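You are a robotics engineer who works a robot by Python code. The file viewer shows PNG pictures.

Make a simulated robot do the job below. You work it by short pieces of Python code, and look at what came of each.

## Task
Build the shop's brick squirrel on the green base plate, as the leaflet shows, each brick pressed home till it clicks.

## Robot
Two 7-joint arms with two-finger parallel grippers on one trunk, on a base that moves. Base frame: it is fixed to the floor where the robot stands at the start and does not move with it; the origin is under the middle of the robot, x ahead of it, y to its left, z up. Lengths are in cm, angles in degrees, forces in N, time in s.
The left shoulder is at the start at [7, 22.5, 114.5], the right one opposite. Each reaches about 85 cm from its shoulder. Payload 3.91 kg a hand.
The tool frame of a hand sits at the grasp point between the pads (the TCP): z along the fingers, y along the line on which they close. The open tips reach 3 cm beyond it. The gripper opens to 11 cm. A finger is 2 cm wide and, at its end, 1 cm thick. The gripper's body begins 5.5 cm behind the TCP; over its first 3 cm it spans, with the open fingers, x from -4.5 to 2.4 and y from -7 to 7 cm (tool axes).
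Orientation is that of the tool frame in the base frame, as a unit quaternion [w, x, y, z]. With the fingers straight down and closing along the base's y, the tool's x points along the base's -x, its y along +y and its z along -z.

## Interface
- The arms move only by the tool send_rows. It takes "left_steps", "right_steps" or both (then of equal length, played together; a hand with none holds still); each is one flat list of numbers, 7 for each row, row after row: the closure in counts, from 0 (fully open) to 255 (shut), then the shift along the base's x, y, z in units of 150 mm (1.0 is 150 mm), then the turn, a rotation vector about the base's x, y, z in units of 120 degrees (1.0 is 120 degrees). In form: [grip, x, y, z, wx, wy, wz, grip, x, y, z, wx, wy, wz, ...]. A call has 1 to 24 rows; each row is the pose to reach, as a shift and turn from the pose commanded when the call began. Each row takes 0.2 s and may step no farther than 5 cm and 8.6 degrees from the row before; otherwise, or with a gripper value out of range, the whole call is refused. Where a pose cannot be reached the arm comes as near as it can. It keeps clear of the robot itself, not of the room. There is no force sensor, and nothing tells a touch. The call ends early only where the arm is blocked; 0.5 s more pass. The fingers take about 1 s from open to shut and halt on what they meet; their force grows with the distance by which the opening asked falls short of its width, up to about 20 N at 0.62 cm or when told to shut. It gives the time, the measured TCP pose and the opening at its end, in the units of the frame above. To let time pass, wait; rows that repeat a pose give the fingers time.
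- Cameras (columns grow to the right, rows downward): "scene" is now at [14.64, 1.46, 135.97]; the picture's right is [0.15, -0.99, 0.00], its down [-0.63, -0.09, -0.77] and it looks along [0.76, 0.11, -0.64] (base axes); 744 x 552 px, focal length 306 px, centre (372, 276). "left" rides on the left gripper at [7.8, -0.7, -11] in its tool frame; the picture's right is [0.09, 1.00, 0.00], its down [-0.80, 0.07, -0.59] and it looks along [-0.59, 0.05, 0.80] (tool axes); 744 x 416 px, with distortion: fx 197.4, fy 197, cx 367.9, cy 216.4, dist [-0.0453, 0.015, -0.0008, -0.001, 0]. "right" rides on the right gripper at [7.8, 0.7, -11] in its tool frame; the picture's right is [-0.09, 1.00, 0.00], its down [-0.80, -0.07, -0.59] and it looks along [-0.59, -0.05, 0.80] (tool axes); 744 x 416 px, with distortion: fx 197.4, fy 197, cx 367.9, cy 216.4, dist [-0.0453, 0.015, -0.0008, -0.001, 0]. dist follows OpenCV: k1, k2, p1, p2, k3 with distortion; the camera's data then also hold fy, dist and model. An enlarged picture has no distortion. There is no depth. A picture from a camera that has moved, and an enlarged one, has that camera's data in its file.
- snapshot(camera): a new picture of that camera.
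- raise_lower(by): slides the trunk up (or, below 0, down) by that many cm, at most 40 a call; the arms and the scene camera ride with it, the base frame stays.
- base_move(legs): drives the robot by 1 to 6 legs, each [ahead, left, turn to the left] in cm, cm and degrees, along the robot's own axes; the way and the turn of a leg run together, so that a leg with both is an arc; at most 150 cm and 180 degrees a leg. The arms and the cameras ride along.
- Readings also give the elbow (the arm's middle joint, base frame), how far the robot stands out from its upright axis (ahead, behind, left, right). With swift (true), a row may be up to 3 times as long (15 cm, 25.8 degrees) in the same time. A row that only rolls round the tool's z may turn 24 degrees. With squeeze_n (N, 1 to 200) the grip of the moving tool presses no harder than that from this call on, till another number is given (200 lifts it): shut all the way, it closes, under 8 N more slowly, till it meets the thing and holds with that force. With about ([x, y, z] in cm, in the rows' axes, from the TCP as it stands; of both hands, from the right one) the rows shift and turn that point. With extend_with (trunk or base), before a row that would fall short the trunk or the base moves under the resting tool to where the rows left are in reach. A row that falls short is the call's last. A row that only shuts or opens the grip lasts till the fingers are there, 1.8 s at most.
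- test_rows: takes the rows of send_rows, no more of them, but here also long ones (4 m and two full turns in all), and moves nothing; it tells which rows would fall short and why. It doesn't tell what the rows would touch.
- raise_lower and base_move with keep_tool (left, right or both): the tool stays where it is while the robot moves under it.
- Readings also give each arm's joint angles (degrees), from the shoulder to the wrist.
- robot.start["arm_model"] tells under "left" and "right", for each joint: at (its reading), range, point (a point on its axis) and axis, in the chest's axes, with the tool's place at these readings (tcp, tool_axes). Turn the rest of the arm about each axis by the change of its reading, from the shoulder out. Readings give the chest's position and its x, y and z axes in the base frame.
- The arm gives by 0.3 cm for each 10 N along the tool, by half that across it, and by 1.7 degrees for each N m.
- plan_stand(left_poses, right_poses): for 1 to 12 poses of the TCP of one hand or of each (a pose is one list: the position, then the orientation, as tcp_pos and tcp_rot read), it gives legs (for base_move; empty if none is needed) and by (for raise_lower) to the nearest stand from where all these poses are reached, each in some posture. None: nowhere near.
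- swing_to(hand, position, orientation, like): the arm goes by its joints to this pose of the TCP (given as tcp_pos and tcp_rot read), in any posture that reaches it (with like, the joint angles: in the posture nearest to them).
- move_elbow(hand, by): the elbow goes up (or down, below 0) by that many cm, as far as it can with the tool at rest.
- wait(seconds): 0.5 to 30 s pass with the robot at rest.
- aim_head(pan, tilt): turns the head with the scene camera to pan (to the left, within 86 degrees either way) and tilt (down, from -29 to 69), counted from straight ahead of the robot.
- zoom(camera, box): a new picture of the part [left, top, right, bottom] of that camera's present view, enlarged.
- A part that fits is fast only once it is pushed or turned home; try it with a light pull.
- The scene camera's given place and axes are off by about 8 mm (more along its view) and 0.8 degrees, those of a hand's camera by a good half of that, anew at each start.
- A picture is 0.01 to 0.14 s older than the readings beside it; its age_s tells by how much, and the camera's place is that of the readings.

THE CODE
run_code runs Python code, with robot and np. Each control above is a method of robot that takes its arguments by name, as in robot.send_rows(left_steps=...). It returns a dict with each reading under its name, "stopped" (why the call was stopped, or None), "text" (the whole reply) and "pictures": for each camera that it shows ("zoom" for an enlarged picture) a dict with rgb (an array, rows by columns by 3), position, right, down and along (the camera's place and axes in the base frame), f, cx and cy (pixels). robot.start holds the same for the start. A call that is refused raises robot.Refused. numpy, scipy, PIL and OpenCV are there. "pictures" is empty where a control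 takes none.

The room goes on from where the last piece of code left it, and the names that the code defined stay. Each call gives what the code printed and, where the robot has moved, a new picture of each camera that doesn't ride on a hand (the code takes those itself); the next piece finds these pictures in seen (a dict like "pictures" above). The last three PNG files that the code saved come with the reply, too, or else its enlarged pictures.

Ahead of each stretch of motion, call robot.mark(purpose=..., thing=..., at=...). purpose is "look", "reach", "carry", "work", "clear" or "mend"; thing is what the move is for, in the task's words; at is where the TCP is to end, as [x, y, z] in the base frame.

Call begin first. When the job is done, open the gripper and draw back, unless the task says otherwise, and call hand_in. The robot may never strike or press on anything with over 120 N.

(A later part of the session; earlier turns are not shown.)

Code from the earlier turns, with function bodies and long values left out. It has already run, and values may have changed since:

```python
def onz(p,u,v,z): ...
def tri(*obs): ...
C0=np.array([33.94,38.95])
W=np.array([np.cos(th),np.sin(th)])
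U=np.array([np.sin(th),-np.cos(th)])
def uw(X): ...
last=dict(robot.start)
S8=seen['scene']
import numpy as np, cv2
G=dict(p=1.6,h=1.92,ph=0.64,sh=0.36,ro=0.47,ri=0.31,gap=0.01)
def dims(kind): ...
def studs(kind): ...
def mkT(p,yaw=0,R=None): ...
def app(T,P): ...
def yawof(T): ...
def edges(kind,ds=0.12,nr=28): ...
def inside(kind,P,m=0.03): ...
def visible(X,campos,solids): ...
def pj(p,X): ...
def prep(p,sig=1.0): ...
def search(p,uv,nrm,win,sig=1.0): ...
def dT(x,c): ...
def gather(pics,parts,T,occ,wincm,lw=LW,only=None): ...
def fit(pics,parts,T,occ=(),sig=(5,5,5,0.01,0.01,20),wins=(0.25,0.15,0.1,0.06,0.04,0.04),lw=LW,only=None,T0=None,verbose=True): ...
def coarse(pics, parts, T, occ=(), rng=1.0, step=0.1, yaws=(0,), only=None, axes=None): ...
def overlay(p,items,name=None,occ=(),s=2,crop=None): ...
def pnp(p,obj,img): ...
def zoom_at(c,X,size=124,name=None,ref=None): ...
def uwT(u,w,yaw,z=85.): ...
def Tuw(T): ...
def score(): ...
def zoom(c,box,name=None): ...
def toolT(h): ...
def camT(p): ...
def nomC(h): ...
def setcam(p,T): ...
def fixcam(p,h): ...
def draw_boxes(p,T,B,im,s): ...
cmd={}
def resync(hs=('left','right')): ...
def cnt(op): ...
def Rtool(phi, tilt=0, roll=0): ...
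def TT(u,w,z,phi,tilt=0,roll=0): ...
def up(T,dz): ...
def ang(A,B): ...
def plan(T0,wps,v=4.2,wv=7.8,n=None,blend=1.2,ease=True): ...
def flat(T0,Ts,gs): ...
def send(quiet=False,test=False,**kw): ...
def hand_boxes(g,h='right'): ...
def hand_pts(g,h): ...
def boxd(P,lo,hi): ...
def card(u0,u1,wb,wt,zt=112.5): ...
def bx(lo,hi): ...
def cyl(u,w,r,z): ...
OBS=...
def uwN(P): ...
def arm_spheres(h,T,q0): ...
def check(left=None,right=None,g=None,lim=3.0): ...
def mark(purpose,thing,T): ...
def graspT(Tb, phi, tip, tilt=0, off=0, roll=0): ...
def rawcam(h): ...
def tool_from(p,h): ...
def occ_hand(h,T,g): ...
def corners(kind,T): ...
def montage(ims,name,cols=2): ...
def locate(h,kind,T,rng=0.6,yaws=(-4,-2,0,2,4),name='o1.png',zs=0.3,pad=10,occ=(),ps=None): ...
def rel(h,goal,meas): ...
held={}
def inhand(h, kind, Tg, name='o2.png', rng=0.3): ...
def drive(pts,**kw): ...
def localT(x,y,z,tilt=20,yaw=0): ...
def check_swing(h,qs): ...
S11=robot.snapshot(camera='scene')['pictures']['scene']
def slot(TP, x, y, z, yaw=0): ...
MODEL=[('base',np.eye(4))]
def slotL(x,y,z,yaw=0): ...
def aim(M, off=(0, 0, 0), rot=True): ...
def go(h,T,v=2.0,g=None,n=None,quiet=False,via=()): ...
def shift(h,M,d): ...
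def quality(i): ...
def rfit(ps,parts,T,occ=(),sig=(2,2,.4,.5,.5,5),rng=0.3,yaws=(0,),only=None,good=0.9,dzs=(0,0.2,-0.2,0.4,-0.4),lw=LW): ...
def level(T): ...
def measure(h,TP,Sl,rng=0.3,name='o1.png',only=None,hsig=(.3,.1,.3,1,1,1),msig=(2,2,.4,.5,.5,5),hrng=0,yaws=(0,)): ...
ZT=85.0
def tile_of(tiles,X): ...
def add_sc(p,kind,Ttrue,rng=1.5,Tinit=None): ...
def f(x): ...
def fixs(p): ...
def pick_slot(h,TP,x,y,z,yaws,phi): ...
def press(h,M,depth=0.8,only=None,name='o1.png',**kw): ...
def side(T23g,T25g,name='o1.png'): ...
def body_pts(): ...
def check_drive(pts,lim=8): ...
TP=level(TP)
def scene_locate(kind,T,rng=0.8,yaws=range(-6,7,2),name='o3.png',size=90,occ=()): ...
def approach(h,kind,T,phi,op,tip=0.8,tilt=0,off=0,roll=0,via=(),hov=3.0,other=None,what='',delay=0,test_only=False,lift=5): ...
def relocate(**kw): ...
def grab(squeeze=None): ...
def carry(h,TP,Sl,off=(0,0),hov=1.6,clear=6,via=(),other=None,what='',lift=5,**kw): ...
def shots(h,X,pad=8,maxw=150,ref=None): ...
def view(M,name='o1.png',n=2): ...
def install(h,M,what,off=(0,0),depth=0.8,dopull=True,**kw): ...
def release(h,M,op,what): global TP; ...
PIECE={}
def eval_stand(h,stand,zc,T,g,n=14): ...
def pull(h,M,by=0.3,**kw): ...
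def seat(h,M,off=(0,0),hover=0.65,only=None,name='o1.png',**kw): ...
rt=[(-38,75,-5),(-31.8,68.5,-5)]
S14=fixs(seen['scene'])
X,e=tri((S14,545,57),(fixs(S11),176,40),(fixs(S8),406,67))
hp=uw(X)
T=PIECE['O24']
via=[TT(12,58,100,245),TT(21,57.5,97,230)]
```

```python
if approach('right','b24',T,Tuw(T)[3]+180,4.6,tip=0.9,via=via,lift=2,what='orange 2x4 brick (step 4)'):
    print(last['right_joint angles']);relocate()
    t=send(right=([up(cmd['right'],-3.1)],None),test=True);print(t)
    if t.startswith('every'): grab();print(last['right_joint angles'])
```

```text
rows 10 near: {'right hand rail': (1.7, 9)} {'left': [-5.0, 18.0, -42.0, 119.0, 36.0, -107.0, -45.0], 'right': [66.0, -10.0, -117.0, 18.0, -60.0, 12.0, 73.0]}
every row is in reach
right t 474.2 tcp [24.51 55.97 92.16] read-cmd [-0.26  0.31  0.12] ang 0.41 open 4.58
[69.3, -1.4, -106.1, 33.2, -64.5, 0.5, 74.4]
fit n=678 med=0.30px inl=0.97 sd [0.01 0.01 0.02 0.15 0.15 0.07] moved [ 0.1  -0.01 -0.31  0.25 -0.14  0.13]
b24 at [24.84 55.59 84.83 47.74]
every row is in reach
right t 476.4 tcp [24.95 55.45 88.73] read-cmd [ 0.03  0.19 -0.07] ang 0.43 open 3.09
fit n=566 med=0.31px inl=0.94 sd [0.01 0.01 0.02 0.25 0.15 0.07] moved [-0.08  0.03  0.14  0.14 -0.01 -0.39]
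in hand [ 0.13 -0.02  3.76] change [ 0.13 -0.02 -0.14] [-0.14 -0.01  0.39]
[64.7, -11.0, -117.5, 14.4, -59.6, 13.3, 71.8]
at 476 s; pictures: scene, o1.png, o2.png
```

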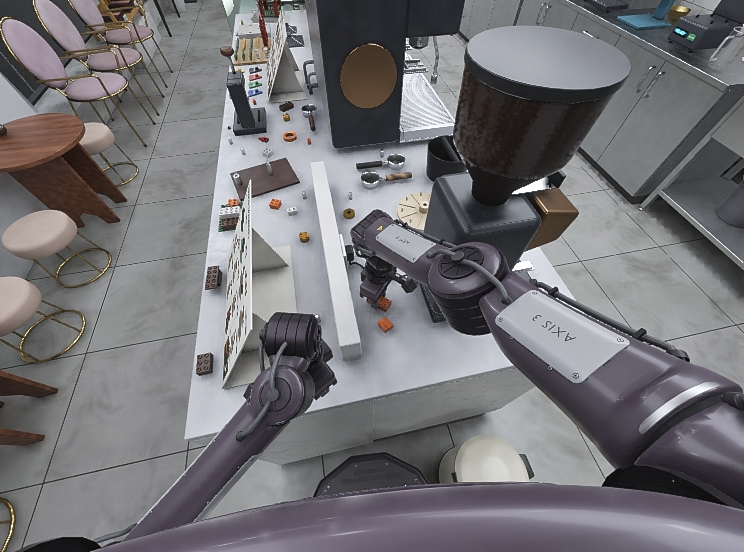

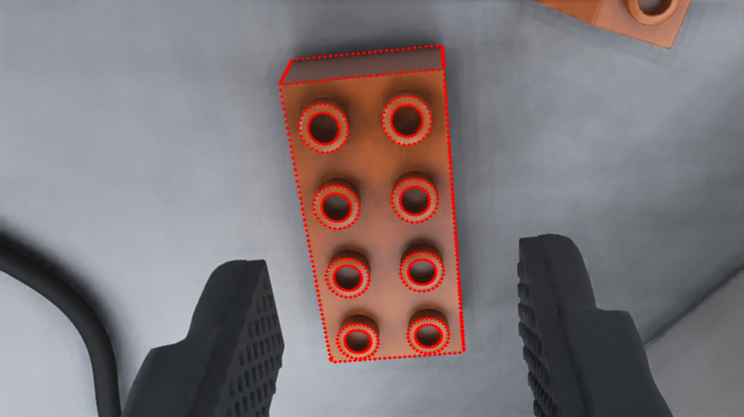

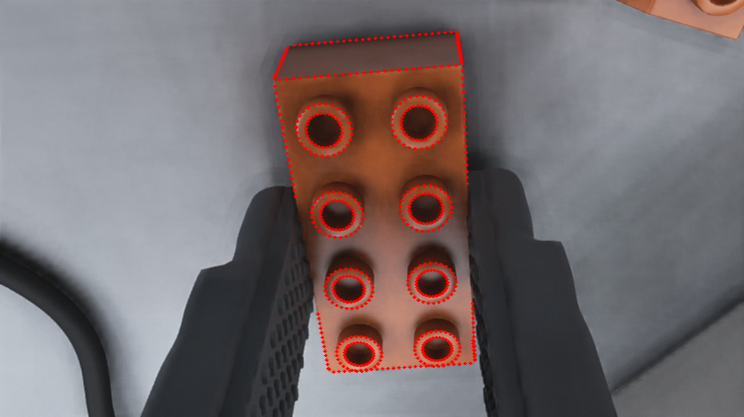

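```python
pR=plan(cmd['right'],[TT(23,57,96,230),TT(12,57.5,100,245),localT(31,-22,-41,tilt=0,yaw=80)])
T=PIECE['OS'];resync(['left'])
if approach('left','slope',T,Tuw(T)[3]+180,4.6,tip=0.5,off=0.5,via=[TT(10,63,101,120)],lift=4,other={'right':(pR,None)},delay=6,what='orange slope (step 9)',test_only=True): pass
```

```text
rows 16 near: {'right hand rail': (2.5, 0), 'left hand rail': (1.4, 10)} {'left': [26.0, -22.0, -28.0, 43.0, 20.0, -75.0, -42.0], 'right': [83.0, 59.0, -117.0, 125.0, -64.0, -21.0, 73.0]}
left hand would fall short: row 7, 8, 9, 10, 11, 12, 13, 14, 15 (row 7: the arm would meet the robot's body; short by 2.2 cm and 0.0 degrees; the last pose is in reach with the trunk moved by -40.0 cm; with extend_with the robot looks for a place from which the rows are in reach)
at 476 s; pictures: scene
```

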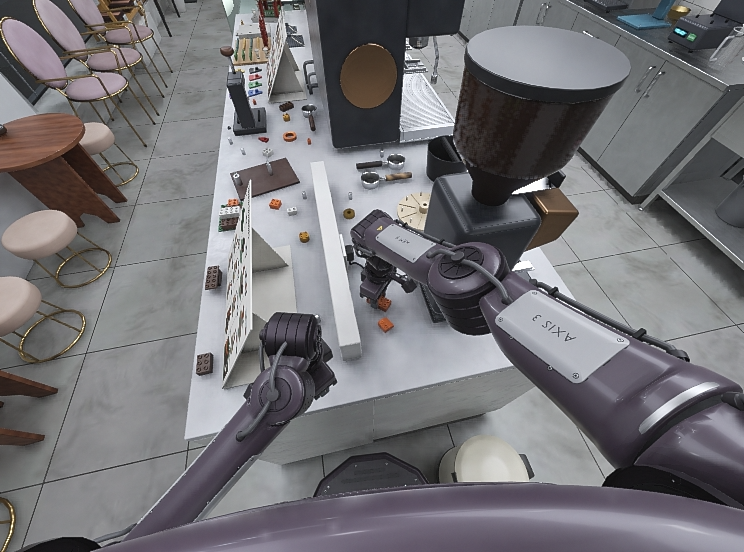

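```python
mark('carry','orange 2x4 brick (step 4)',pR[-1])
check(right=pR);t=send(right=(pR,None),test=True);print(t)
if t.startswith('every'):
    send(right=(pR,None));print(last['right_joint angles'],last['left_joint angles'])
    for via in([TT(10,63,101,120)],[TT(8,72,100.5,112),TT(14,59,99.5,115)]):
        approach('left','slope',T,Tuw(T)[3]+180,4.6,tip=0.5,off=0.5,via=via,lift=4,what='orange slope (step 9)',test_only=True)
```

```text
rows 12 near: {'right hand rail': (2.5, 0)} {'left': [-4.0, 17.0, -42.0, 119.0, 36.0, -107.0, -46.0], 'right': [83.0, 59.0, -117.0, 125.0, -64.0, -21.0, 73.0]}
every row is in reach
right t 479.8 tcp [ -2.56  43.3  100.94] read-cmd [-0.09  0.41 -0.02] ang 0.19 open 3.09
[79.2, 58.6, -111.6, 125.5, -67.1, -22.2, 73.4] [-4.3, 17.8, -42.2, 119.4, 35.7, -107.0, -45.2]
rows 10 near: {'left hand rail': (1.4, 4)} {'left': [26.0, -22.0, -28.0, 43.0, 20.0, -75.0, -43.0], 'right': [79.0, 59.0, -112.0, 125.0, -67.0, -22.0, 72.0]}
left hand would fall short: row 1, 2, 3, 4, 5, 6, 7, 8, 9 (row 1: the arm would meet the robot's body; short by 2.1 cm and 0.0 degrees; another posture of the arm reaches the last pose; with extend_with the robot looks for a place from which the rows are in reach)
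rows 10 near: {'left hand rail': (2.0, 4)} {'left': [26.0, -22.0, -27.0, 43.0, 22.0, -75.0, -44.0], 'right': [79.0, 59.0, -112.0, 125.0, -67.0, -22.0, 72.0]}
left hand would fall short: row 6, 7, 8, 9 (row 6: the arm would meet the robot's body; short by 3.6 cm and 1.0 degrees; another posture of the arm reaches the last pose; with extend_with the robot looks for a place from which the rows are in reach)
at 480 s; pictures: scene
```

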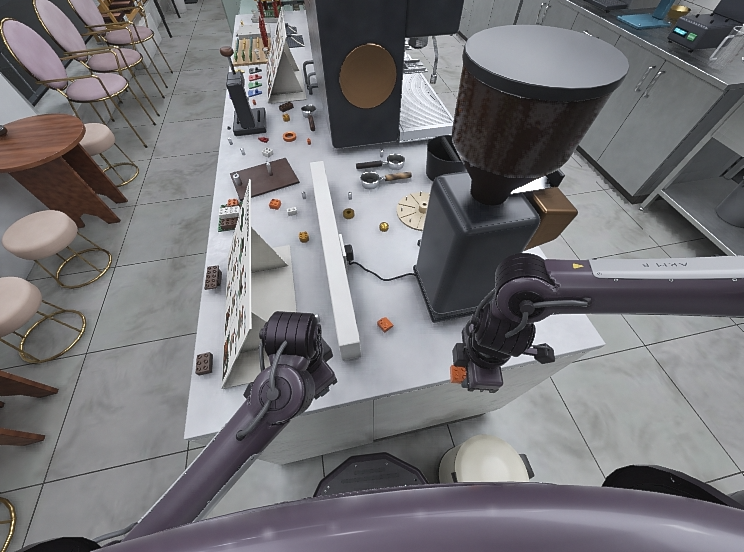

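```python
opts={'a':[TT(5,66,100,120,12),TT(8,56,96,118,8)],'b':[TT(3,66,98,115,8),TT(6,54,93,112,3),TT(14,54,92.5,115,0)],'c':[TT(8,70,102,115,20),TT(15,55,99,117,12)]}
for k,via in opts.items():
    print(k);approach('left','slope',T,Tuw(T)[3]+180,4.6,tip=0.5,off=0.5,via=via,lift=1.0,what='orange slope (step 9)',test_only=True)
```

```text
a
rows 10 near: {'left hand rail': (1.2, 3)} {'left': [26.0, -22.0, -27.0, 43.0, 21.0, -75.0, -44.0], 'right': [79.0, 59.0, -112.0, 125.0, -67.0, -22.0, 72.0]}
left hand would fall short: row 5, 6, 7, 8, 9 (row 5: the arm would meet the robot's body; short by 0.5 cm and 0.0 degrees; another posture of the arm reaches the last pose; with extend_with the robot looks for a place from which the rows are in reach)
b
rows 11 near: {'left hand rail': (2.6, 10), 'arms': (4.4, 5)} {'left': [26.0, -22.0, -27.0, 43.0, 21.0, -75.0, -43.0], 'right': [79.0, 59.0, -112.0, 125.0, -67.0, -22.0, 72.0]}
left hand would fall short: row 6, 7, 8, 9, 10 (row 6: the arm would meet the robot's body; short by 3.2 cm and 1.0 degrees; another posture of the arm reaches the last pose; with extend_with the robot looks for a place from which the rows are in reach)
c
rows 12 near: {'left hand rail': (2.5, 5)} {'left': [27.0, -23.0, -26.0, 42.0, 25.0, -74.0, -48.0], 'right': [79.0, 59.0, -112.0, 125.0, -67.0, -22.0, 72.0]}
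left hand would fall short: row 6, 7, 8, 9, 10, 11 (row 6: the arm would meet the robot's body; short by 2.3 cm and 1.0 degrees; another posture of the arm reaches the last pose; with extend_with the robot looks for a place from which the rows are in reach)
at 480 s; pictures: scene
```

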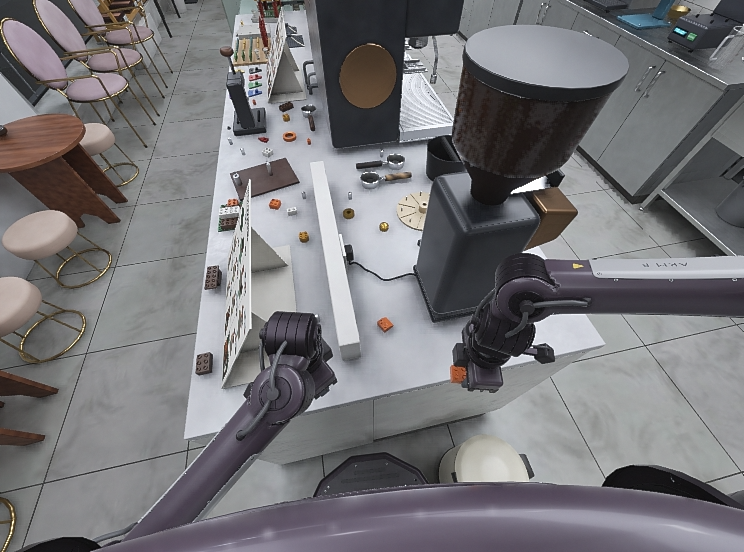

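```python
mark('reach','orange slope (step 9)',graspT(T,117,0.5))
LOAD={'left':1,'right':3.5};check_drive([(-32,69,-28)]);drive([(-32,69,-28)])
for via in([TT(9,57,98.5,112,4)],):
    ok=approach('left','slope',T,Tuw(T)[3]+180,4.6,tip=0.5,off=0.5,via=via,lift=3,what='orange slope (step 9)')
if ok:
    print(last['left_joint angles']);ps=shots('left',corners('slope',T),pad=10)
    best=[]
    for lip in(0.36,0.45,0.55,0.64,0.72):
        G['lip']=lip;T2,i=rfit(ps,'slope',T,rng=0.5,yaws=(-2,0,2),sig=(5,5,.3,.3,.3,9));best.append((i['inl'],lip));print(lip,i['inl'],Tuw(T2))
    G['lip']=max(best)[1];relocate()
```

```text
{'arm leaflet': (6.2, 0.0, 0.0), 'base counter': (5.2, 0.0, 0.0), 'base bin': (5.6, 0.0, 0.0), 'arm rail': (5.4, 0.0, 0.5)}
drive None 481.5 [-31.69  69.   -27.9 ]
rows 8 near: {'left hand rail': (2.6, 7)} {'left': [13.0, -8.0, -15.0, 69.0, 31.0, -83.0, -49.0], 'right': [79.0, 58.0, -112.0, 125.0, -67.0, -22.0, 74.0]}
every row is in reach
left t 483.5 tcp [17.45 55.64 91.3 ] read-cmd [-0.03  0.07 -0.2 ] ang 0.17 open 4.58
[12.6, -5.2, -18.8, 75.3, 32.3, -88.4, -48.0]
0.36 0.8607545466624609 [ 17.59  54.96  85.1  -62.9 ]
0.45 0.8898115692656013 [ 17.59  54.96  85.1  -62.84]
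0.55 0.9020695068057644 [ 17.6   54.96  85.09 -62.78]
0.64 0.9382653476929482 [ 17.6   54.95  85.11 -62.71]
0.72 0.9260348761335758 [ 17.61  54.94  85.03 -62.78]
fit n=308 med=0.38px inl=0.93 sd [0.01 0.02 0.03 0.17 0.19 0.19] moved [-0.    0.06  0.1  -0.32  0.17  0.4 ]
slope at [ 17.6   54.95  85.11 -62.73]
at 484 s; pictures: scene, o1.png
```

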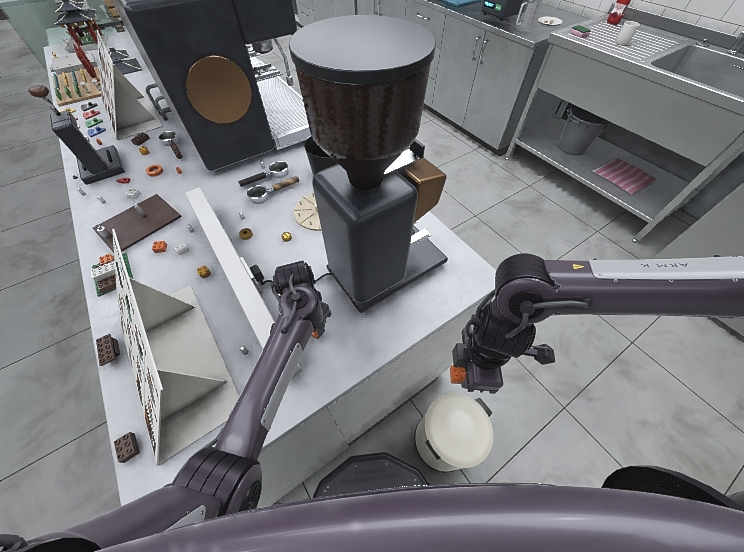

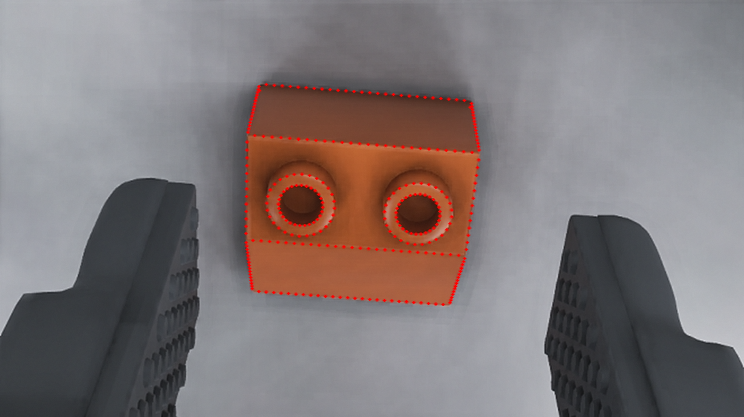

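```python
grab()
mark('carry','orange 2x4 brick (step 4) and orange slope',TT(71.6,97.3,91.5,180))
pL=plan(cmd['left'],[up(cmd['left'],7),TT(10,56,99,112,4),localT(33,15,-41,tilt=5,yaw=-50)]);check(left=pL);t=send(left=(pL,None),test=True);print(t)
if t.startswith('every'):
    send(left=(pL,None));print(last['left_joint angles'],last['stands out'])
    LOAD={'left':2,'right':3.5};rt=[(-40,80,-25),(-39,102,-25),(-25,131.5,-40),(8,144,-70),(74,140,-105)];check_drive(rt)
```

```text
left t 486.2 tcp [17.33 55.22 88.77] read-cmd [ 0.03 -0.08  0.11] ang 0.45 open 3.07
fit n=258 med=0.42px inl=0.91 sd [0.01 0.02 0.03 0.2  0.29 0.27] moved [-0.03 -0.03  0.02 -0.24  0.38 -0.26]
in hand [-0.38 -0.02  3.48] change [ 0.12 -0.02 -0.02] [ 0.28 -0.36  0.26]
rows 8 near: {'left hand rail': (2.8, 4)} {'left': [-18.0, 13.0, -24.0, 125.0, 34.0, -101.0, -57.0], 'right': [79.0, 58.0, -112.0, 125.0, -67.0, -22.0, 74.0]}
every row is in reach
left t 488.3 tcp [  4.55  66.54 101.04] read-cmd [-0.03 -0.01  0.19] ang 0.42 open 3.07
[-16.4, 15.1, -26.8, 125.0, 39.8, -100.9, -58.6] [39.9, 26.5, 36.3, 54.3]
{'arm leaflet': (6.9, 1.0, 0.4), 'arm rail': (4.0, 0.0, 0.0), 'base counter': (5.2, 0.0, 0.0), 'base bin': (6.8, 0.0, 0.0), 'base pot1': (9.9, 3.0, 0.0), 'arm post1': (6.6, 4.0, 1.0)}
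at 488 s; pictures: scene, o2.png
```

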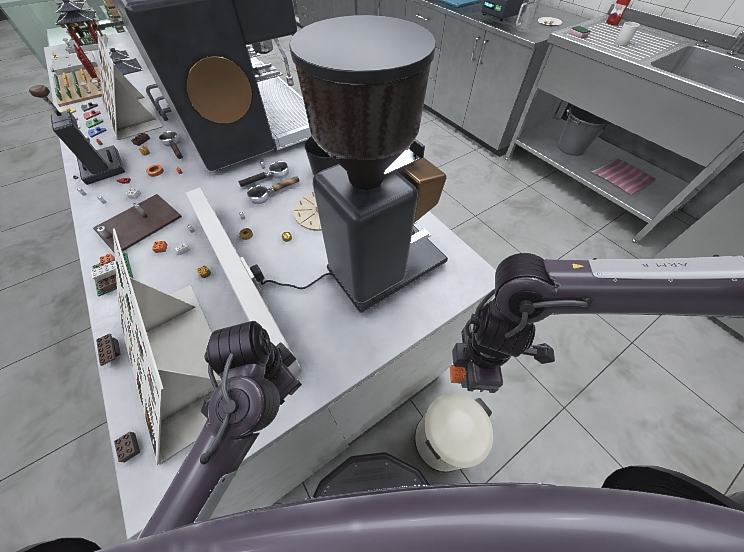

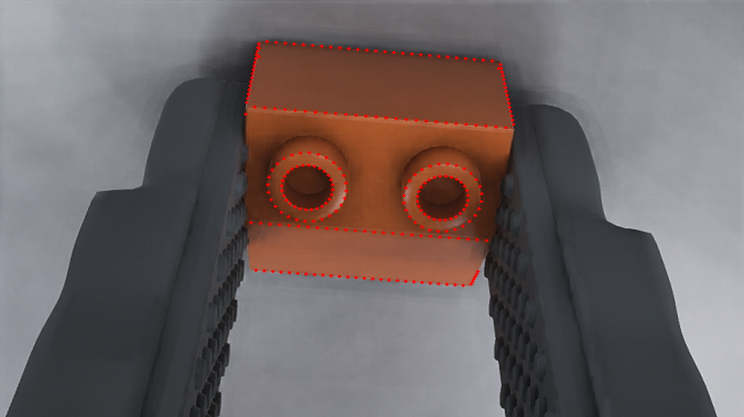

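```python
drive(rt[:2]);drive([rt[2]]);drive([rt[3]])
q=(76,140,-100);check_drive([q]);drive([q])
ps=[fixs(zoom_at('scene',TP[:3,3],size=110))];occ=[(b,cmd[h]) for h in cmd for b in hand_boxes(3.2,h)]
T2,i=rfit(ps,MODEL,TP,rng=0.6,yaws=(-1,0,1),sig=(5,5,.1,.1,.1,5),occ=occ,dzs=(0,));print(Tuw(TP),Tuw(T2),i['inl']);overlay(ps[0],[(MODEL,T2)],s=1,occ=occ,name='o1.png');
```

```text
drive None 491.5 [-38.54 102.34 -24.5 ]
drive None 494.3 [-25.18 131.21 -39.5 ]
drive None 497.2 [  8.85 144.44 -70.2 ]
{'base counter': (7.0, 0.0, 1.0), 'arm post1': (4.7, 0.0, 1.0)}
drive None 501.0 [  75.89  139.73 -101.  ]
[ 68.67  97.4   85.   179.82] [ 68.77  97.4   85.26 179.6 ] 0.976991140013512
at 501 s; pictures: scene, o1.png
```

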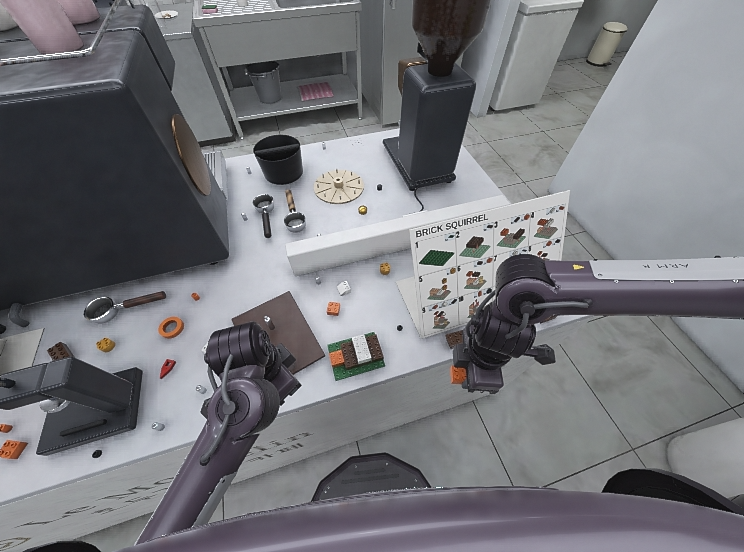

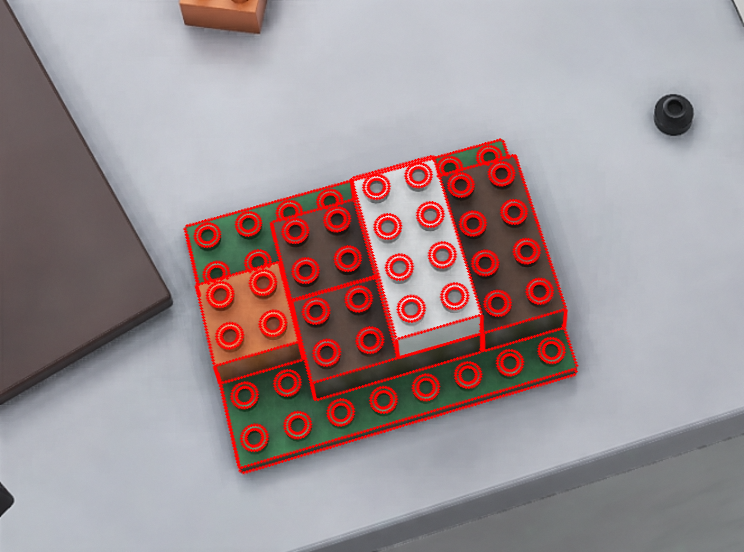

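```python
Tsd=uwT(100,100.8,-100,85.06);TgL=Tsd@np.linalg.inv(held['left'][1]);print(Tuw(TgL))
pL=plan(cmd['left'],[TT(97,102,96,60,2),up(TgL,3),up(TgL,0.6)])+[up(TgL,0.2),TgL]
Sl=pick_slot('right',TP,1.5,2.5,1.92,(0,180),180)
M=carry('right',TP,Sl,off=(-0.6,0),lift=0,other={'left':(pL,None)},what='orange 2x4 brick (step 4)',name=None)
if M:
    view(M)
    send(left=([cmd['left']],cnt(4.8)))
    PIECE['OS']=locate('left','slope',Tsd,rng=0.4,name='o2.png')
```

```text
[100.06 101.13  88.55  80.26]
rows 11 near: {} {'left': [-14.0, -6.0, 9.0, 100.0, 51.0, -84.0, -60.0], 'right': [70.0, -2.0, -112.0, 67.0, -63.0, -11.0, 59.0]}
every row is in reach
left t 503.6 tcp [ 99.89 101.31  88.53] read-cmd [-0.18  0.18 -0.02] ang 0.13 open 3.07
right t 503.6 tcp [72.61 97.61 93.04] read-cmd [-0.    0.18  0.12] ang 0.18 open 3.09
[71.0, -0.3, -110.1, 71.1, -65.0, -12.3, 60.9]
held inl 0.98 n 785 slip [ 0.01 -0.01  0.  ] [ 0.15  0.13 -0.1 ] | model inl 0.86 n 3777 [ 68.91  97.41  84.96 179.85] tilt [-0.25 -0.12]
   piece off its place (plate axes): [-0.532, -0.218, 1.653] rot [ 0.6  -0.1   0.29]
left t 504.9 tcp [ 99.78 101.22  88.53] read-cmd [-0.28  0.09 -0.02] ang 0.26 open 4.76
fit n=297 med=0.42px inl=0.92 sd [0.01 0.01 0.03 0.18 0.18 0.2 ] moved [-0.02  0.04  0.08 -0.22  0.3  -1.99]
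slope at [ 99.95 100.96  85.14 -99.99]
at 505 s; pictures: scene, o1.png, o2.png
```

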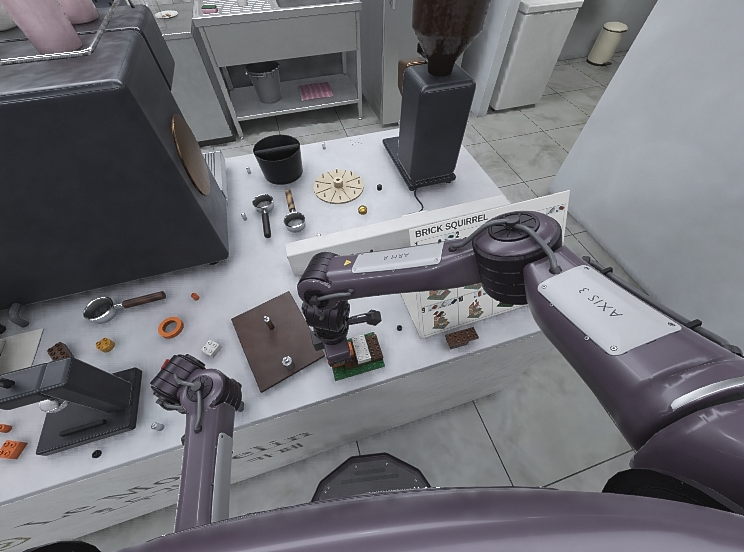

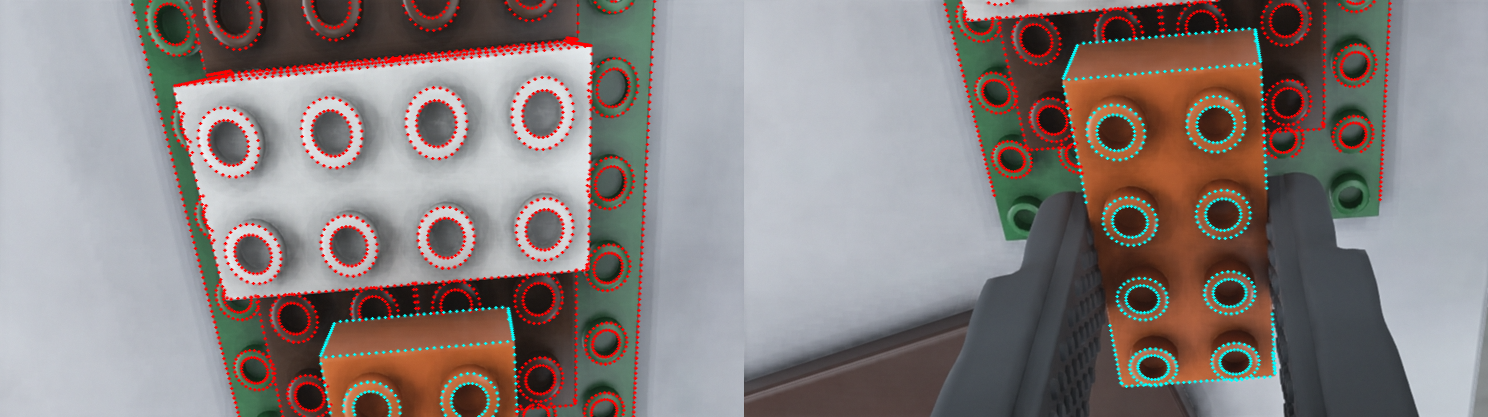

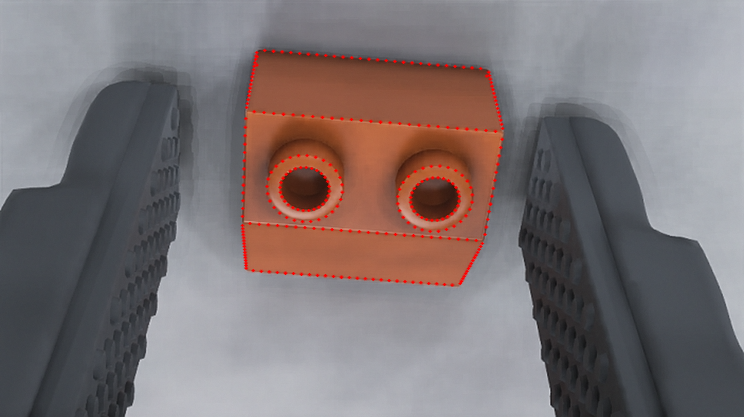

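```python
M,ok=install('right',M,'orange 2x4 brick (step 4)',off=(-0.05,0),depth=0.95);print(held['right'][1][:3,3])
```

```text
held inl 0.99 n 744 slip [ 0.01 -0.   -0.01] [0.09 0.14 0.01] | model inl 0.86 n 3604 [ 68.85  97.36  84.83 179.78] tilt [-0.32 -0.07]
   piece off its place (plate axes): [0.039, 0.058, 0.609] rot [-0.02 -0.2  -0.27]
held inl 0.98 n 743 slip [-0.   -0.    0.01] [ 0.11 -0.03  0.  ] | model inl 0.84 n 3548 [ 68.84  97.22  84.93 179.66] tilt [-0.29 -0.17]
   piece off its place (plate axes): [0.012, 0.009, 0.344] rot [-0.   -0.14 -0.03]
right t 508.0 tcp [72.12 97.25 91.01] read-cmd [-0.05  0.01  0.8 ] ang 0.20 open 3.11
held inl 0.97 n 713 slip [-0.01 -0.01 -0.21] [ 0.1  -0.11 -0.1 ] | model inl 0.84 n 3412 [ 68.88  97.35  85.08 179.62] tilt [-0.27 -0.11]
   piece off its place (plate axes): [-0.008, 0.015, -0.016] rot [ 0.29  0.04 -0.01]
held inl 0.97 n 708 slip [ 0. -0. -0.] [ 0.03 -0.01  0.01] | model inl 0.83 n 3388 [ 68.89  97.05  85.31 179.62] tilt [-0.26 -0.16]
   piece off its place (plate axes): [-0.009, 0.015, -0.015] rot [ 0.28  0.04 -0.01]
   model lifted by 0.24
OK
[ 0.15 -0.04  3.55]
at 509 s; pictures: scene, o1.png
```

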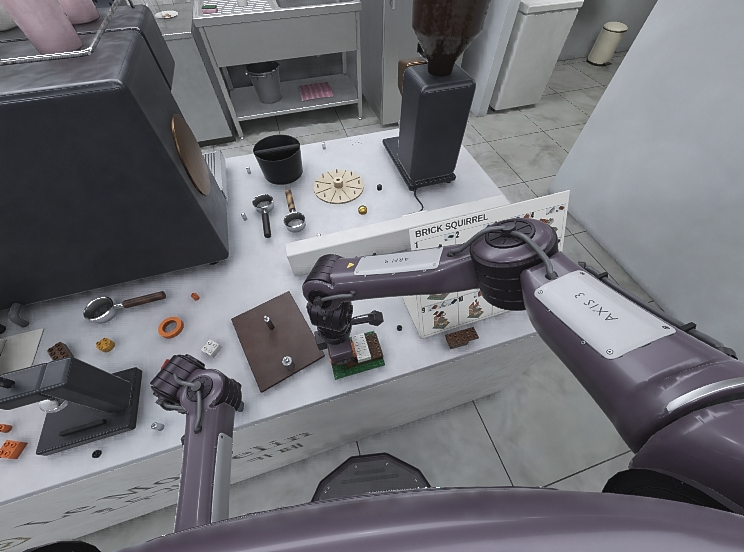

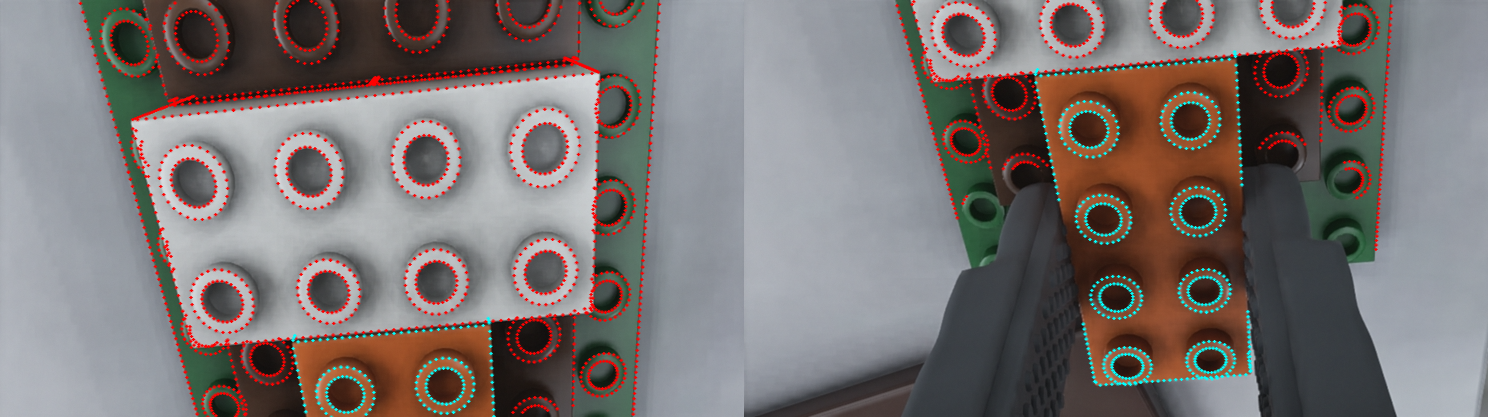

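```python
release('right',M,4.8,'orange 2x4 brick')
pR=plan(cmd['right'],[up(cmd['right'],5),localT(34,-14,-41,tilt=0,yaw=85)])
pL=plan(cmd['left'],[up(cmd['left'],6),localT(38,24,-42,tilt=8,yaw=-45)])
check(left=pL,right=pR);t=send(left=(pL,cnt(5.8)),right=(pR,None),test=True);print(t)
if t.startswith('every'):
    send(left=(pL,cnt(5.8)),right=(pR,None));print(last['left_joint angles'],last['right_joint angles'])
    OBS['model']=lambda P:boxd(P,(Tuw(TP)[0]-6.4,Tuw(TP)[1]-3.3,85),(Tuw(TP)[0]+6.4,Tuw(TP)[1]+3.3,max(app(TP@Tl,np.array([[0,0,dims(k)[2]+.45]]))[0,2] for k,Tl in MODEL)))
    LOAD={'left':1,'right':1};q=(73,137.5,-130);check_drive([q])
    mark('reach','round gold brick (step 5)',graspT(PIECE['G1'],3,0.9));drive([q])
    T=PIECE['G1'].copy();T[2,3]=ZT
    approach('left','r22',T@mkT([0,0.7,0]),Tuw(T)[3],5.8,tip=1.0,tilt=15,via=[TT(63,82,98,8,14)],lift=3.5,what='round gold brick (step 5)',test_only=True)
```

```text
rows 9 near: {} {'left': [-13.0, 1.0, -2.0, 117.0, 36.0, -100.0, -78.0], 'right': [78.0, 41.0, -107.0, 117.0, -71.0, -19.0, 79.0]}
every row is in reach
left t 512.7 tcp [91.83 97.39 99.88] read-cmd [-0.28  0.11  0.05] ang 0.20 open 5.77
right t 512.7 tcp [ 55.38 108.25 100.7 ] read-cmd [-0.16 -0.1  -0.19] ang 0.27 open 4.78
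[-13.4, 2.4, -4.0, 117.6, 40.5, -100.0, -80.2] [77.6, 41.7, -107.2, 116.8, -70.8, -19.6, 78.2]
{'arm post1': (3.2, 0.0, 0.1), 'base counter': (4.5, 0.0, 1.0), 'arm post2': (5.6, 0.0, 0.3), 'arm model': (5.3, 0.0, 0.7)}
drive None 514.8 [  72.93  137.09 -130.  ]
rows 9 near: {'left hand rail': (1.6, 8), 'left arm leaflet': (2.6, 8)} {'left': [32.0, -9.0, 28.0, 51.0, 22.0, -70.0, -89.0], 'right': [77.0, 41.0, -107.0, 116.0, -71.0, -19.0, 78.0]}
every row is in reach
at 515 s; pictures: scene
```

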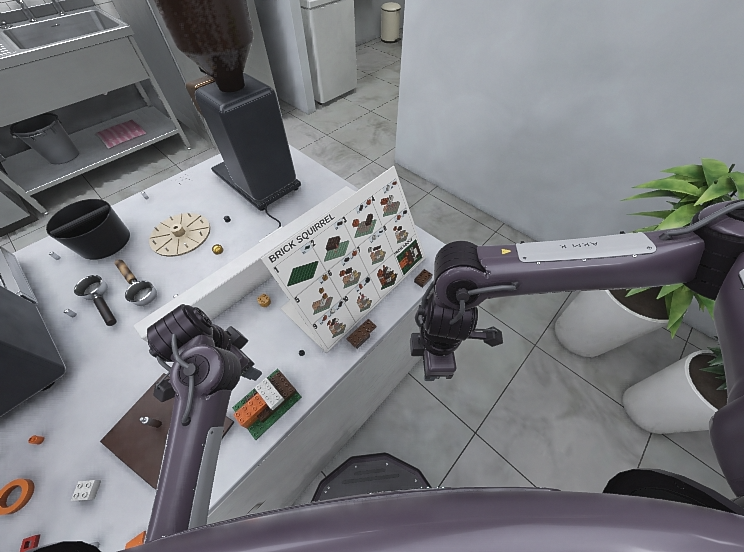

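```python
if approach('left','r22',T@mkT([0,0.7,0]),Tuw(T)[3],5.8,tip=1.05,tilt=18,off=-0.1,via=[TT(63,82,98,8,16)],lift=3.5,what='round gold brick (step 5)'):
    print(last['left_joint angles'])
    T=locate('left','r22',T,rng=0.5)
    approach.last.update(T=T@mkT([0,0.5,0]),dphi=0)
    gT=graspT(approach.last['T'],Tuw(T)[3],1.05,tilt=18,off=-0.1);check(left=[gT],lim=5)
```

```text
rows 9 near: {'left hand rail': (1.6, 8)} {'left': [32.0, -11.0, 32.0, 53.0, 21.0, -69.0, -93.0], 'right': [77.0, 41.0, -107.0, 116.0, -71.0, -19.0, 78.0]}
left hand would fall short: row 4, 5, 6, 7, 8 (row 4: the arm would meet the robot's body; short by 2.2 cm and 1.0 degrees; another posture of the arm reaches the last pose; with extend_with the robot looks for a place from which the rows are in reach)
at 515 s; pictures: scene
```

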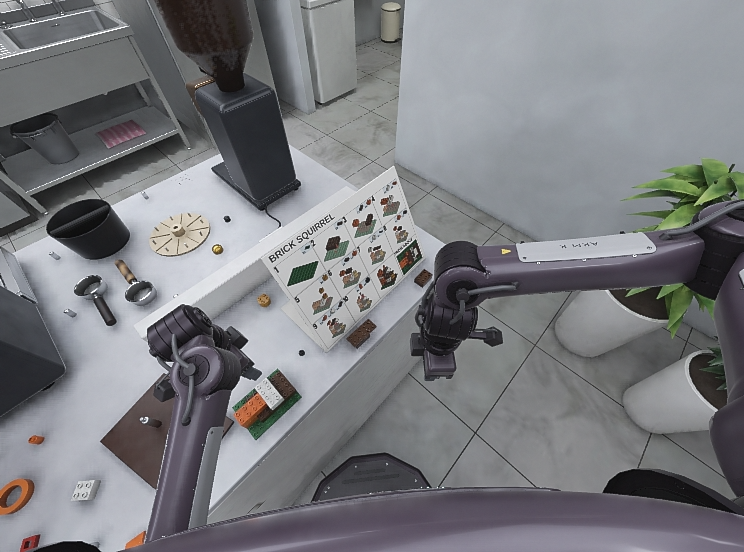

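```python
if approach('left','r22',T@mkT([0,0.7,0]),Tuw(T)[3],5.8,tip=1.0,tilt=15,via=[TT(63,82,98,8,14)],lift=3.5,what='round gold brick (step 5)'):
    print(last['left_joint angles'])
    T=locate('left','r22',T,rng=0.5)
    approach.last.update(T=T@mkT([0,0.5,0]),dphi=0)
    gT=graspT(approach.last['T'],Tuw(T)[3],1.0,tilt=15);check(left=[gT],lim=5);print(send(left=([gT],None),test=True))
```

```text
rows 9 near: {'left hand rail': (1.6, 8), 'left arm leaflet': (2.6, 8)} {'left': [32.0, -9.0, 28.0, 51.0, 22.0, -70.0, -89.0], 'right': [77.0, 41.0, -107.0, 116.0, -71.0, -19.0, 78.0]}
every row is in reach
left t 516.8 tcp [54.46 74.86 91.61] read-cmd [-0.21 -0.17 -0.19] ang 0.19 open 5.77
[28.7, -9.8, 24.0, 60.0, 23.8, -76.1, -89.3]
fit n=346 med=0.43px inl=0.94 sd [0.02 0.02 0.03 0.19 0.19 0.22] moved [ 0.04 -0.03  0.07  0.07  0.11  0.01]
r22 at [53.07 74.11 85.07  2.72]
rows 1 near: {'left arm leaflet': (2.7, 0), 'left hand rail': (1.2, 0)} {'left': [31.0, -9.0, 27.0, 52.0, 21.0, -70.0, -88.0], 'right': [78.0, 41.0, -107.0, 117.0, -71.0, -20.0, 78.0]}
every row is in reach
at 517 s; pictures: scene, o1.png
```

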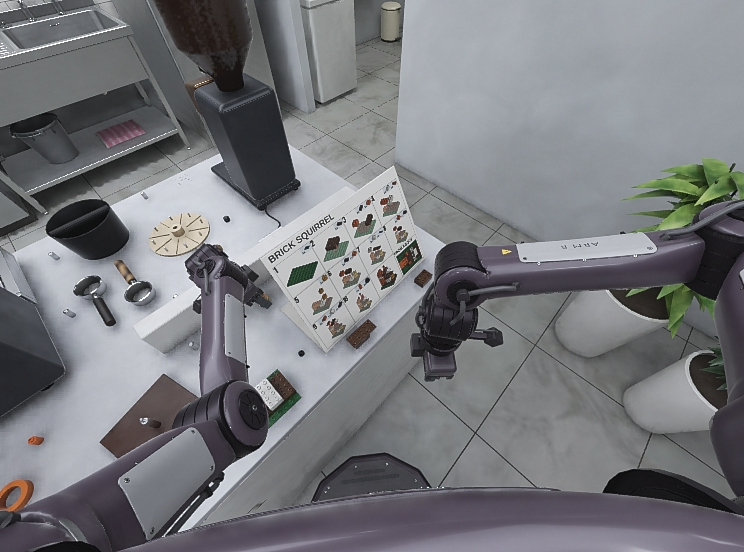

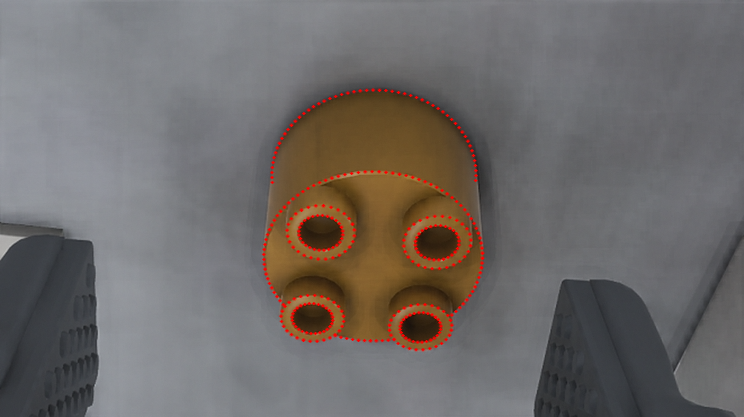

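```python
grab()
Sl=pick_slot('left',TP,6.5,2.5,1.92,(0,90,180,270),0)
M=carry('left',TP,Sl,off=(0.6,0),lift=0,via=[cmd['left']@mkT([0,0,-5]),TT(61,86,97,3,15)],clear=4.5,what='round gold brick (step 5)',name=None)
if M: view(M)
```

```text
left t 518.6 tcp [53.95 74.74 89.05] read-cmd [-0.13 -0.09  0.04] ang 0.35 open 3.04
fit n=307 med=0.48px inl=0.84 sd [0.02 0.02 0.02 0.26 0.26 0.26] moved [-0.09  0.05 -0.09  0.35 -0.04  0.19]
in hand [ 0.15 -0.01  4.09] change [-0.11 -0.01  0.12] [ 0.22 -0.22 -0.26]
rows 11 near: {'left arm leaflet': (2.7, 0), 'left hand rail': (2.1, 0), 'left hand model': (-1.5, 10)} {'left': [-19.0, -23.0, 9.0, 110.0, 28.0, -79.0, -95.0], 'right': [78.0, 41.0, -107.0, 117.0, -71.0, -20.0, 78.0]}
every row is in reach
left t 523.5 tcp [64.28 97.02 93.11] read-cmd [-0.09 -0.07 -0.05] ang 0.33 open 3.04
[3.4, 48.7, -33.6, 109.2, -60.5, -41.1, 55.0]
held inl 0.91 n 297 slip [-0.01 -0.   -0.  ] [-0.02  0.08  0.1 ] | model inl 0.96 n 2651 [ 68.33  97.23  85.13 179.62] tilt [-0.02 -0.1 ]
   piece off its place (plate axes): [0.098, 0.202, 1.501] rot [-0.01 -0.05  0.05]
at 524 s; pictures: scene, o2.png, o1.png
```

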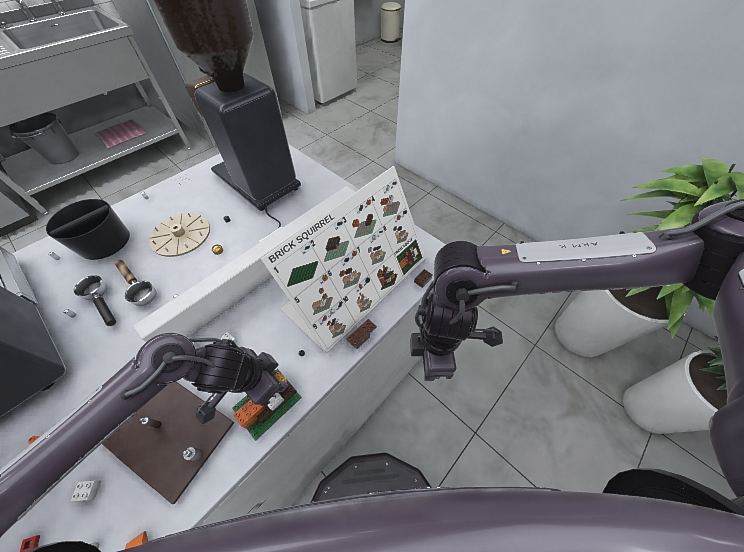

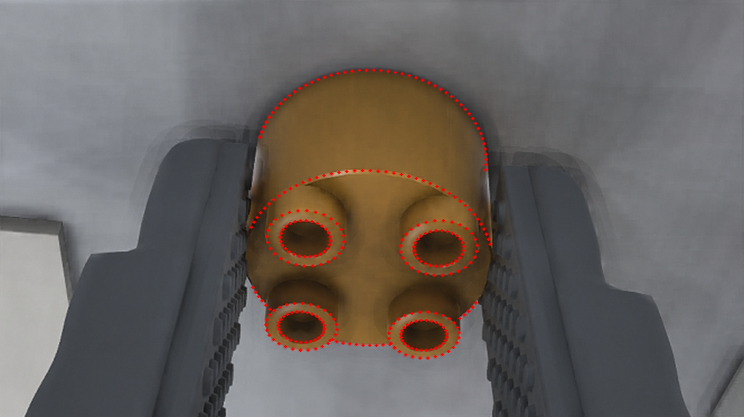

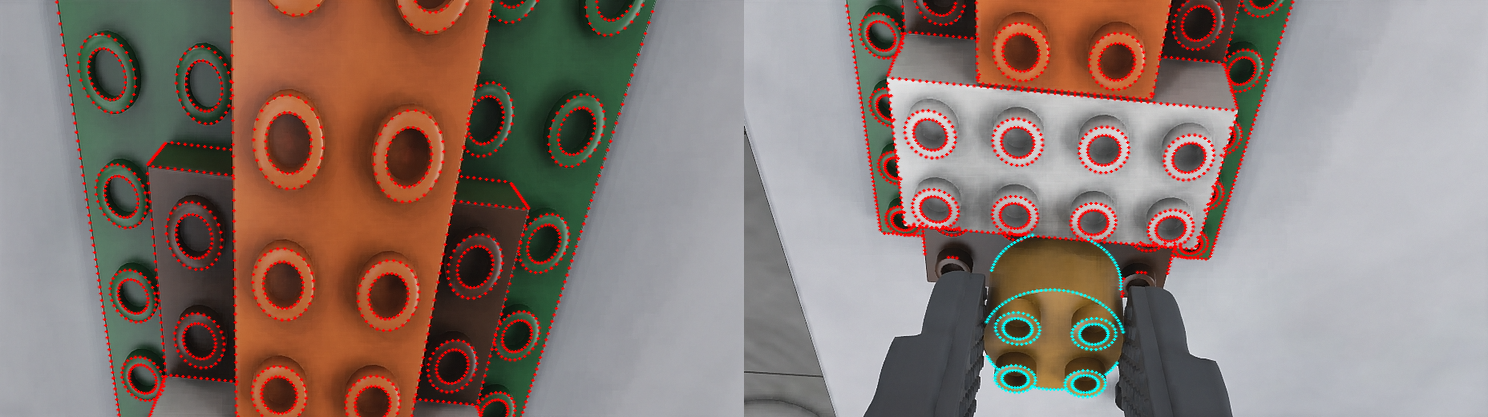

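```python
del OBS['model']
def modeld(P):
    Pw=np.c_[C0+P[:,:1]*U+P[:,1:2]*W,P[:,2]];d=np.full(len(P),99.)
    for k,Tl in MODEL:
        a,b,hh,_=dims(k);d=np.minimum(d,boxd(app(np.linalg.inv(TP@Tl),Pw),(-a,-b,0),(a,b,hh+0.44)))
    return d
OBS['model']=modeld
M,ok=install('left',M,'round gold brick (step 5)',off=(0.05,0),depth=0.65);print(held['left'][1][:3,3])
```

```text
held inl 0.93 n 268 slip [ 0.01 -0.   -0.01] [0.1  0.05 0.06] | model inl 0.96 n 2574 [ 68.33  97.14  85.17 179.7 ] tilt [-0.1  -0.02]
   piece off its place (plate axes): [0.058, 0.004, 0.757] rot [-0.06 -0.03 -0.02]
held inl 0.96 n 258 slip [ 0.03 -0.   -0.04] [ 0.03  0.1  -0.05] | model inl 0.96 n 2553 [ 68.55  97.37  85.14 179.48] tilt [-0.09 -0.09]
   piece off its place (plate axes): [0.061, -0.007, 0.338] rot [-0.08  0.05  0.17]
left t 526.6 tcp [64.51 97.36 91.5 ] read-cmd [0.04 0.06 0.74] ang 0.31 open 3.04
held inl 0.93 n 518 slip [ 0.02  0.   -0.03] [ 0.04  0.64 -0.05] | model inl 0.94 n 5701 [ 68.46  97.32  85.14 179.65] tilt [-0.05 -0.06]
   piece off its place (plate axes): [0.054, -0.003, -0.004] rot [0.2  0.68 0.11]
NOT DONE
[ 0.19 -0.02  4.01]
at 527 s; pictures: scene, o1.png
```

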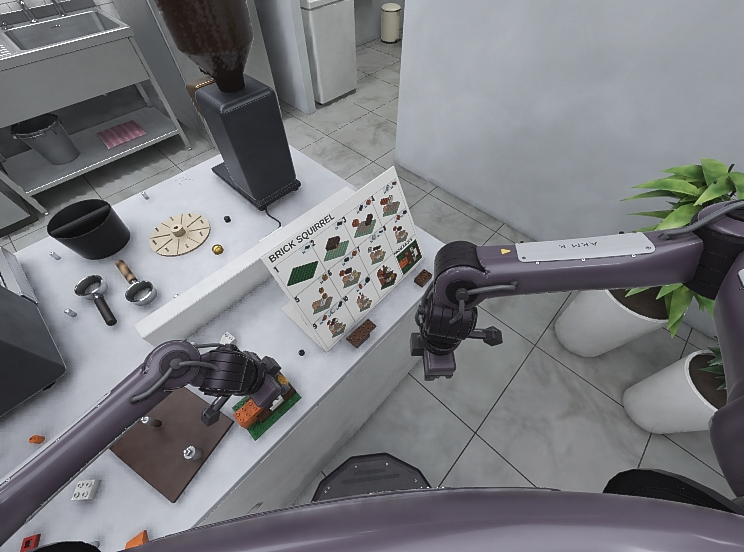

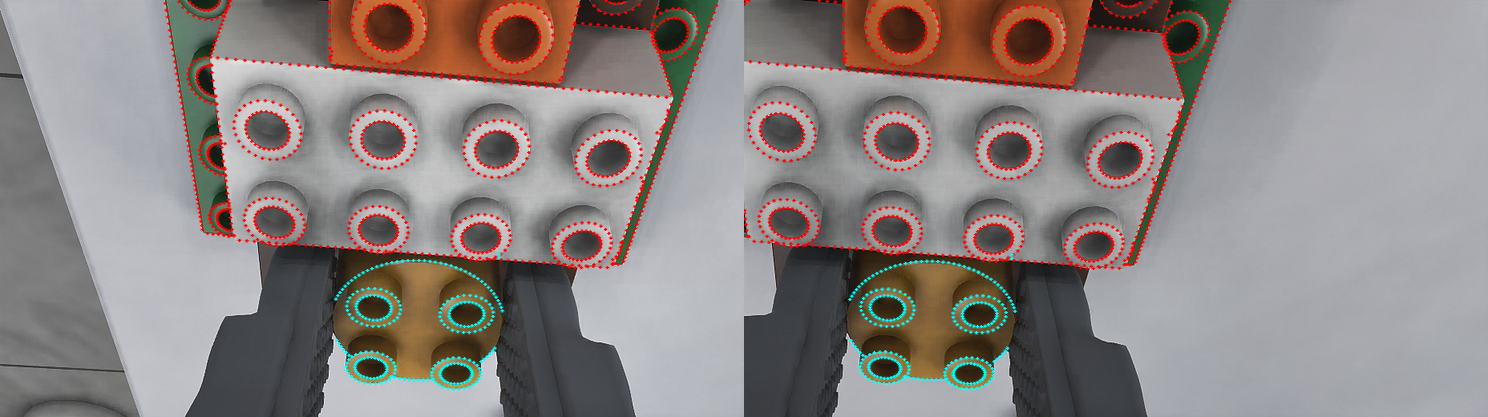

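```python
def more(h,M,d,**kw):
    gv=M['give'];z0=M['e'][2];zh=held[h][1][2,3]
    go(h,shift(h,M,(0,0,-d)),n=2)
    M=measure(h,M['TP'],M['Sl'],name=None,**kw);M['give']=gv+d-(z0-M['e'][2])-(zh-held[h][1][2,3]);return M
def gap(M):
    # height of the piece over its place, with the piece held to the place's axis
    S=M['TP']@M['Sl'];kind=held[M['h']][0];mo=[(k,M['TP']@Tl) for k,Tl in MODEL]
    T,i=fit(M['ps'],kind,up(S,M['e'][2]+0.02),occ=mo,sig=(1e-3,1e-3,1,.01,.01,.3),wins=(.08,.05,.04),verbose=False);g=(np.linalg.inv(S)@T)[2,3];print('   gap on axis %.3f inl %.2f'%(g,i['inl']));return g
gap(M);M=more('left',M,0.3);gap(M);view(M)
```

```text
gap on axis 0.074 inl 0.79
left t 527.4 tcp [64.46 97.36 91.31] read-cmd [-0.02  0.05  0.85] ang 0.56 open 3.07
held inl 0.91 n 518 slip [-0.01 -0.   -0.18] [ 0.03  0.21 -0.09] | model inl 0.93 n 5626 [ 68.55  97.35  85.12 179.5 ] tilt [-0.08 -0.06]
   piece off its place (plate axes): [0.05, -0.004, -0.003] rot [0.2  0.74 0.16]
   gap on axis 0.072 inl 0.78
at 527 s; pictures: scene, o1.png
```

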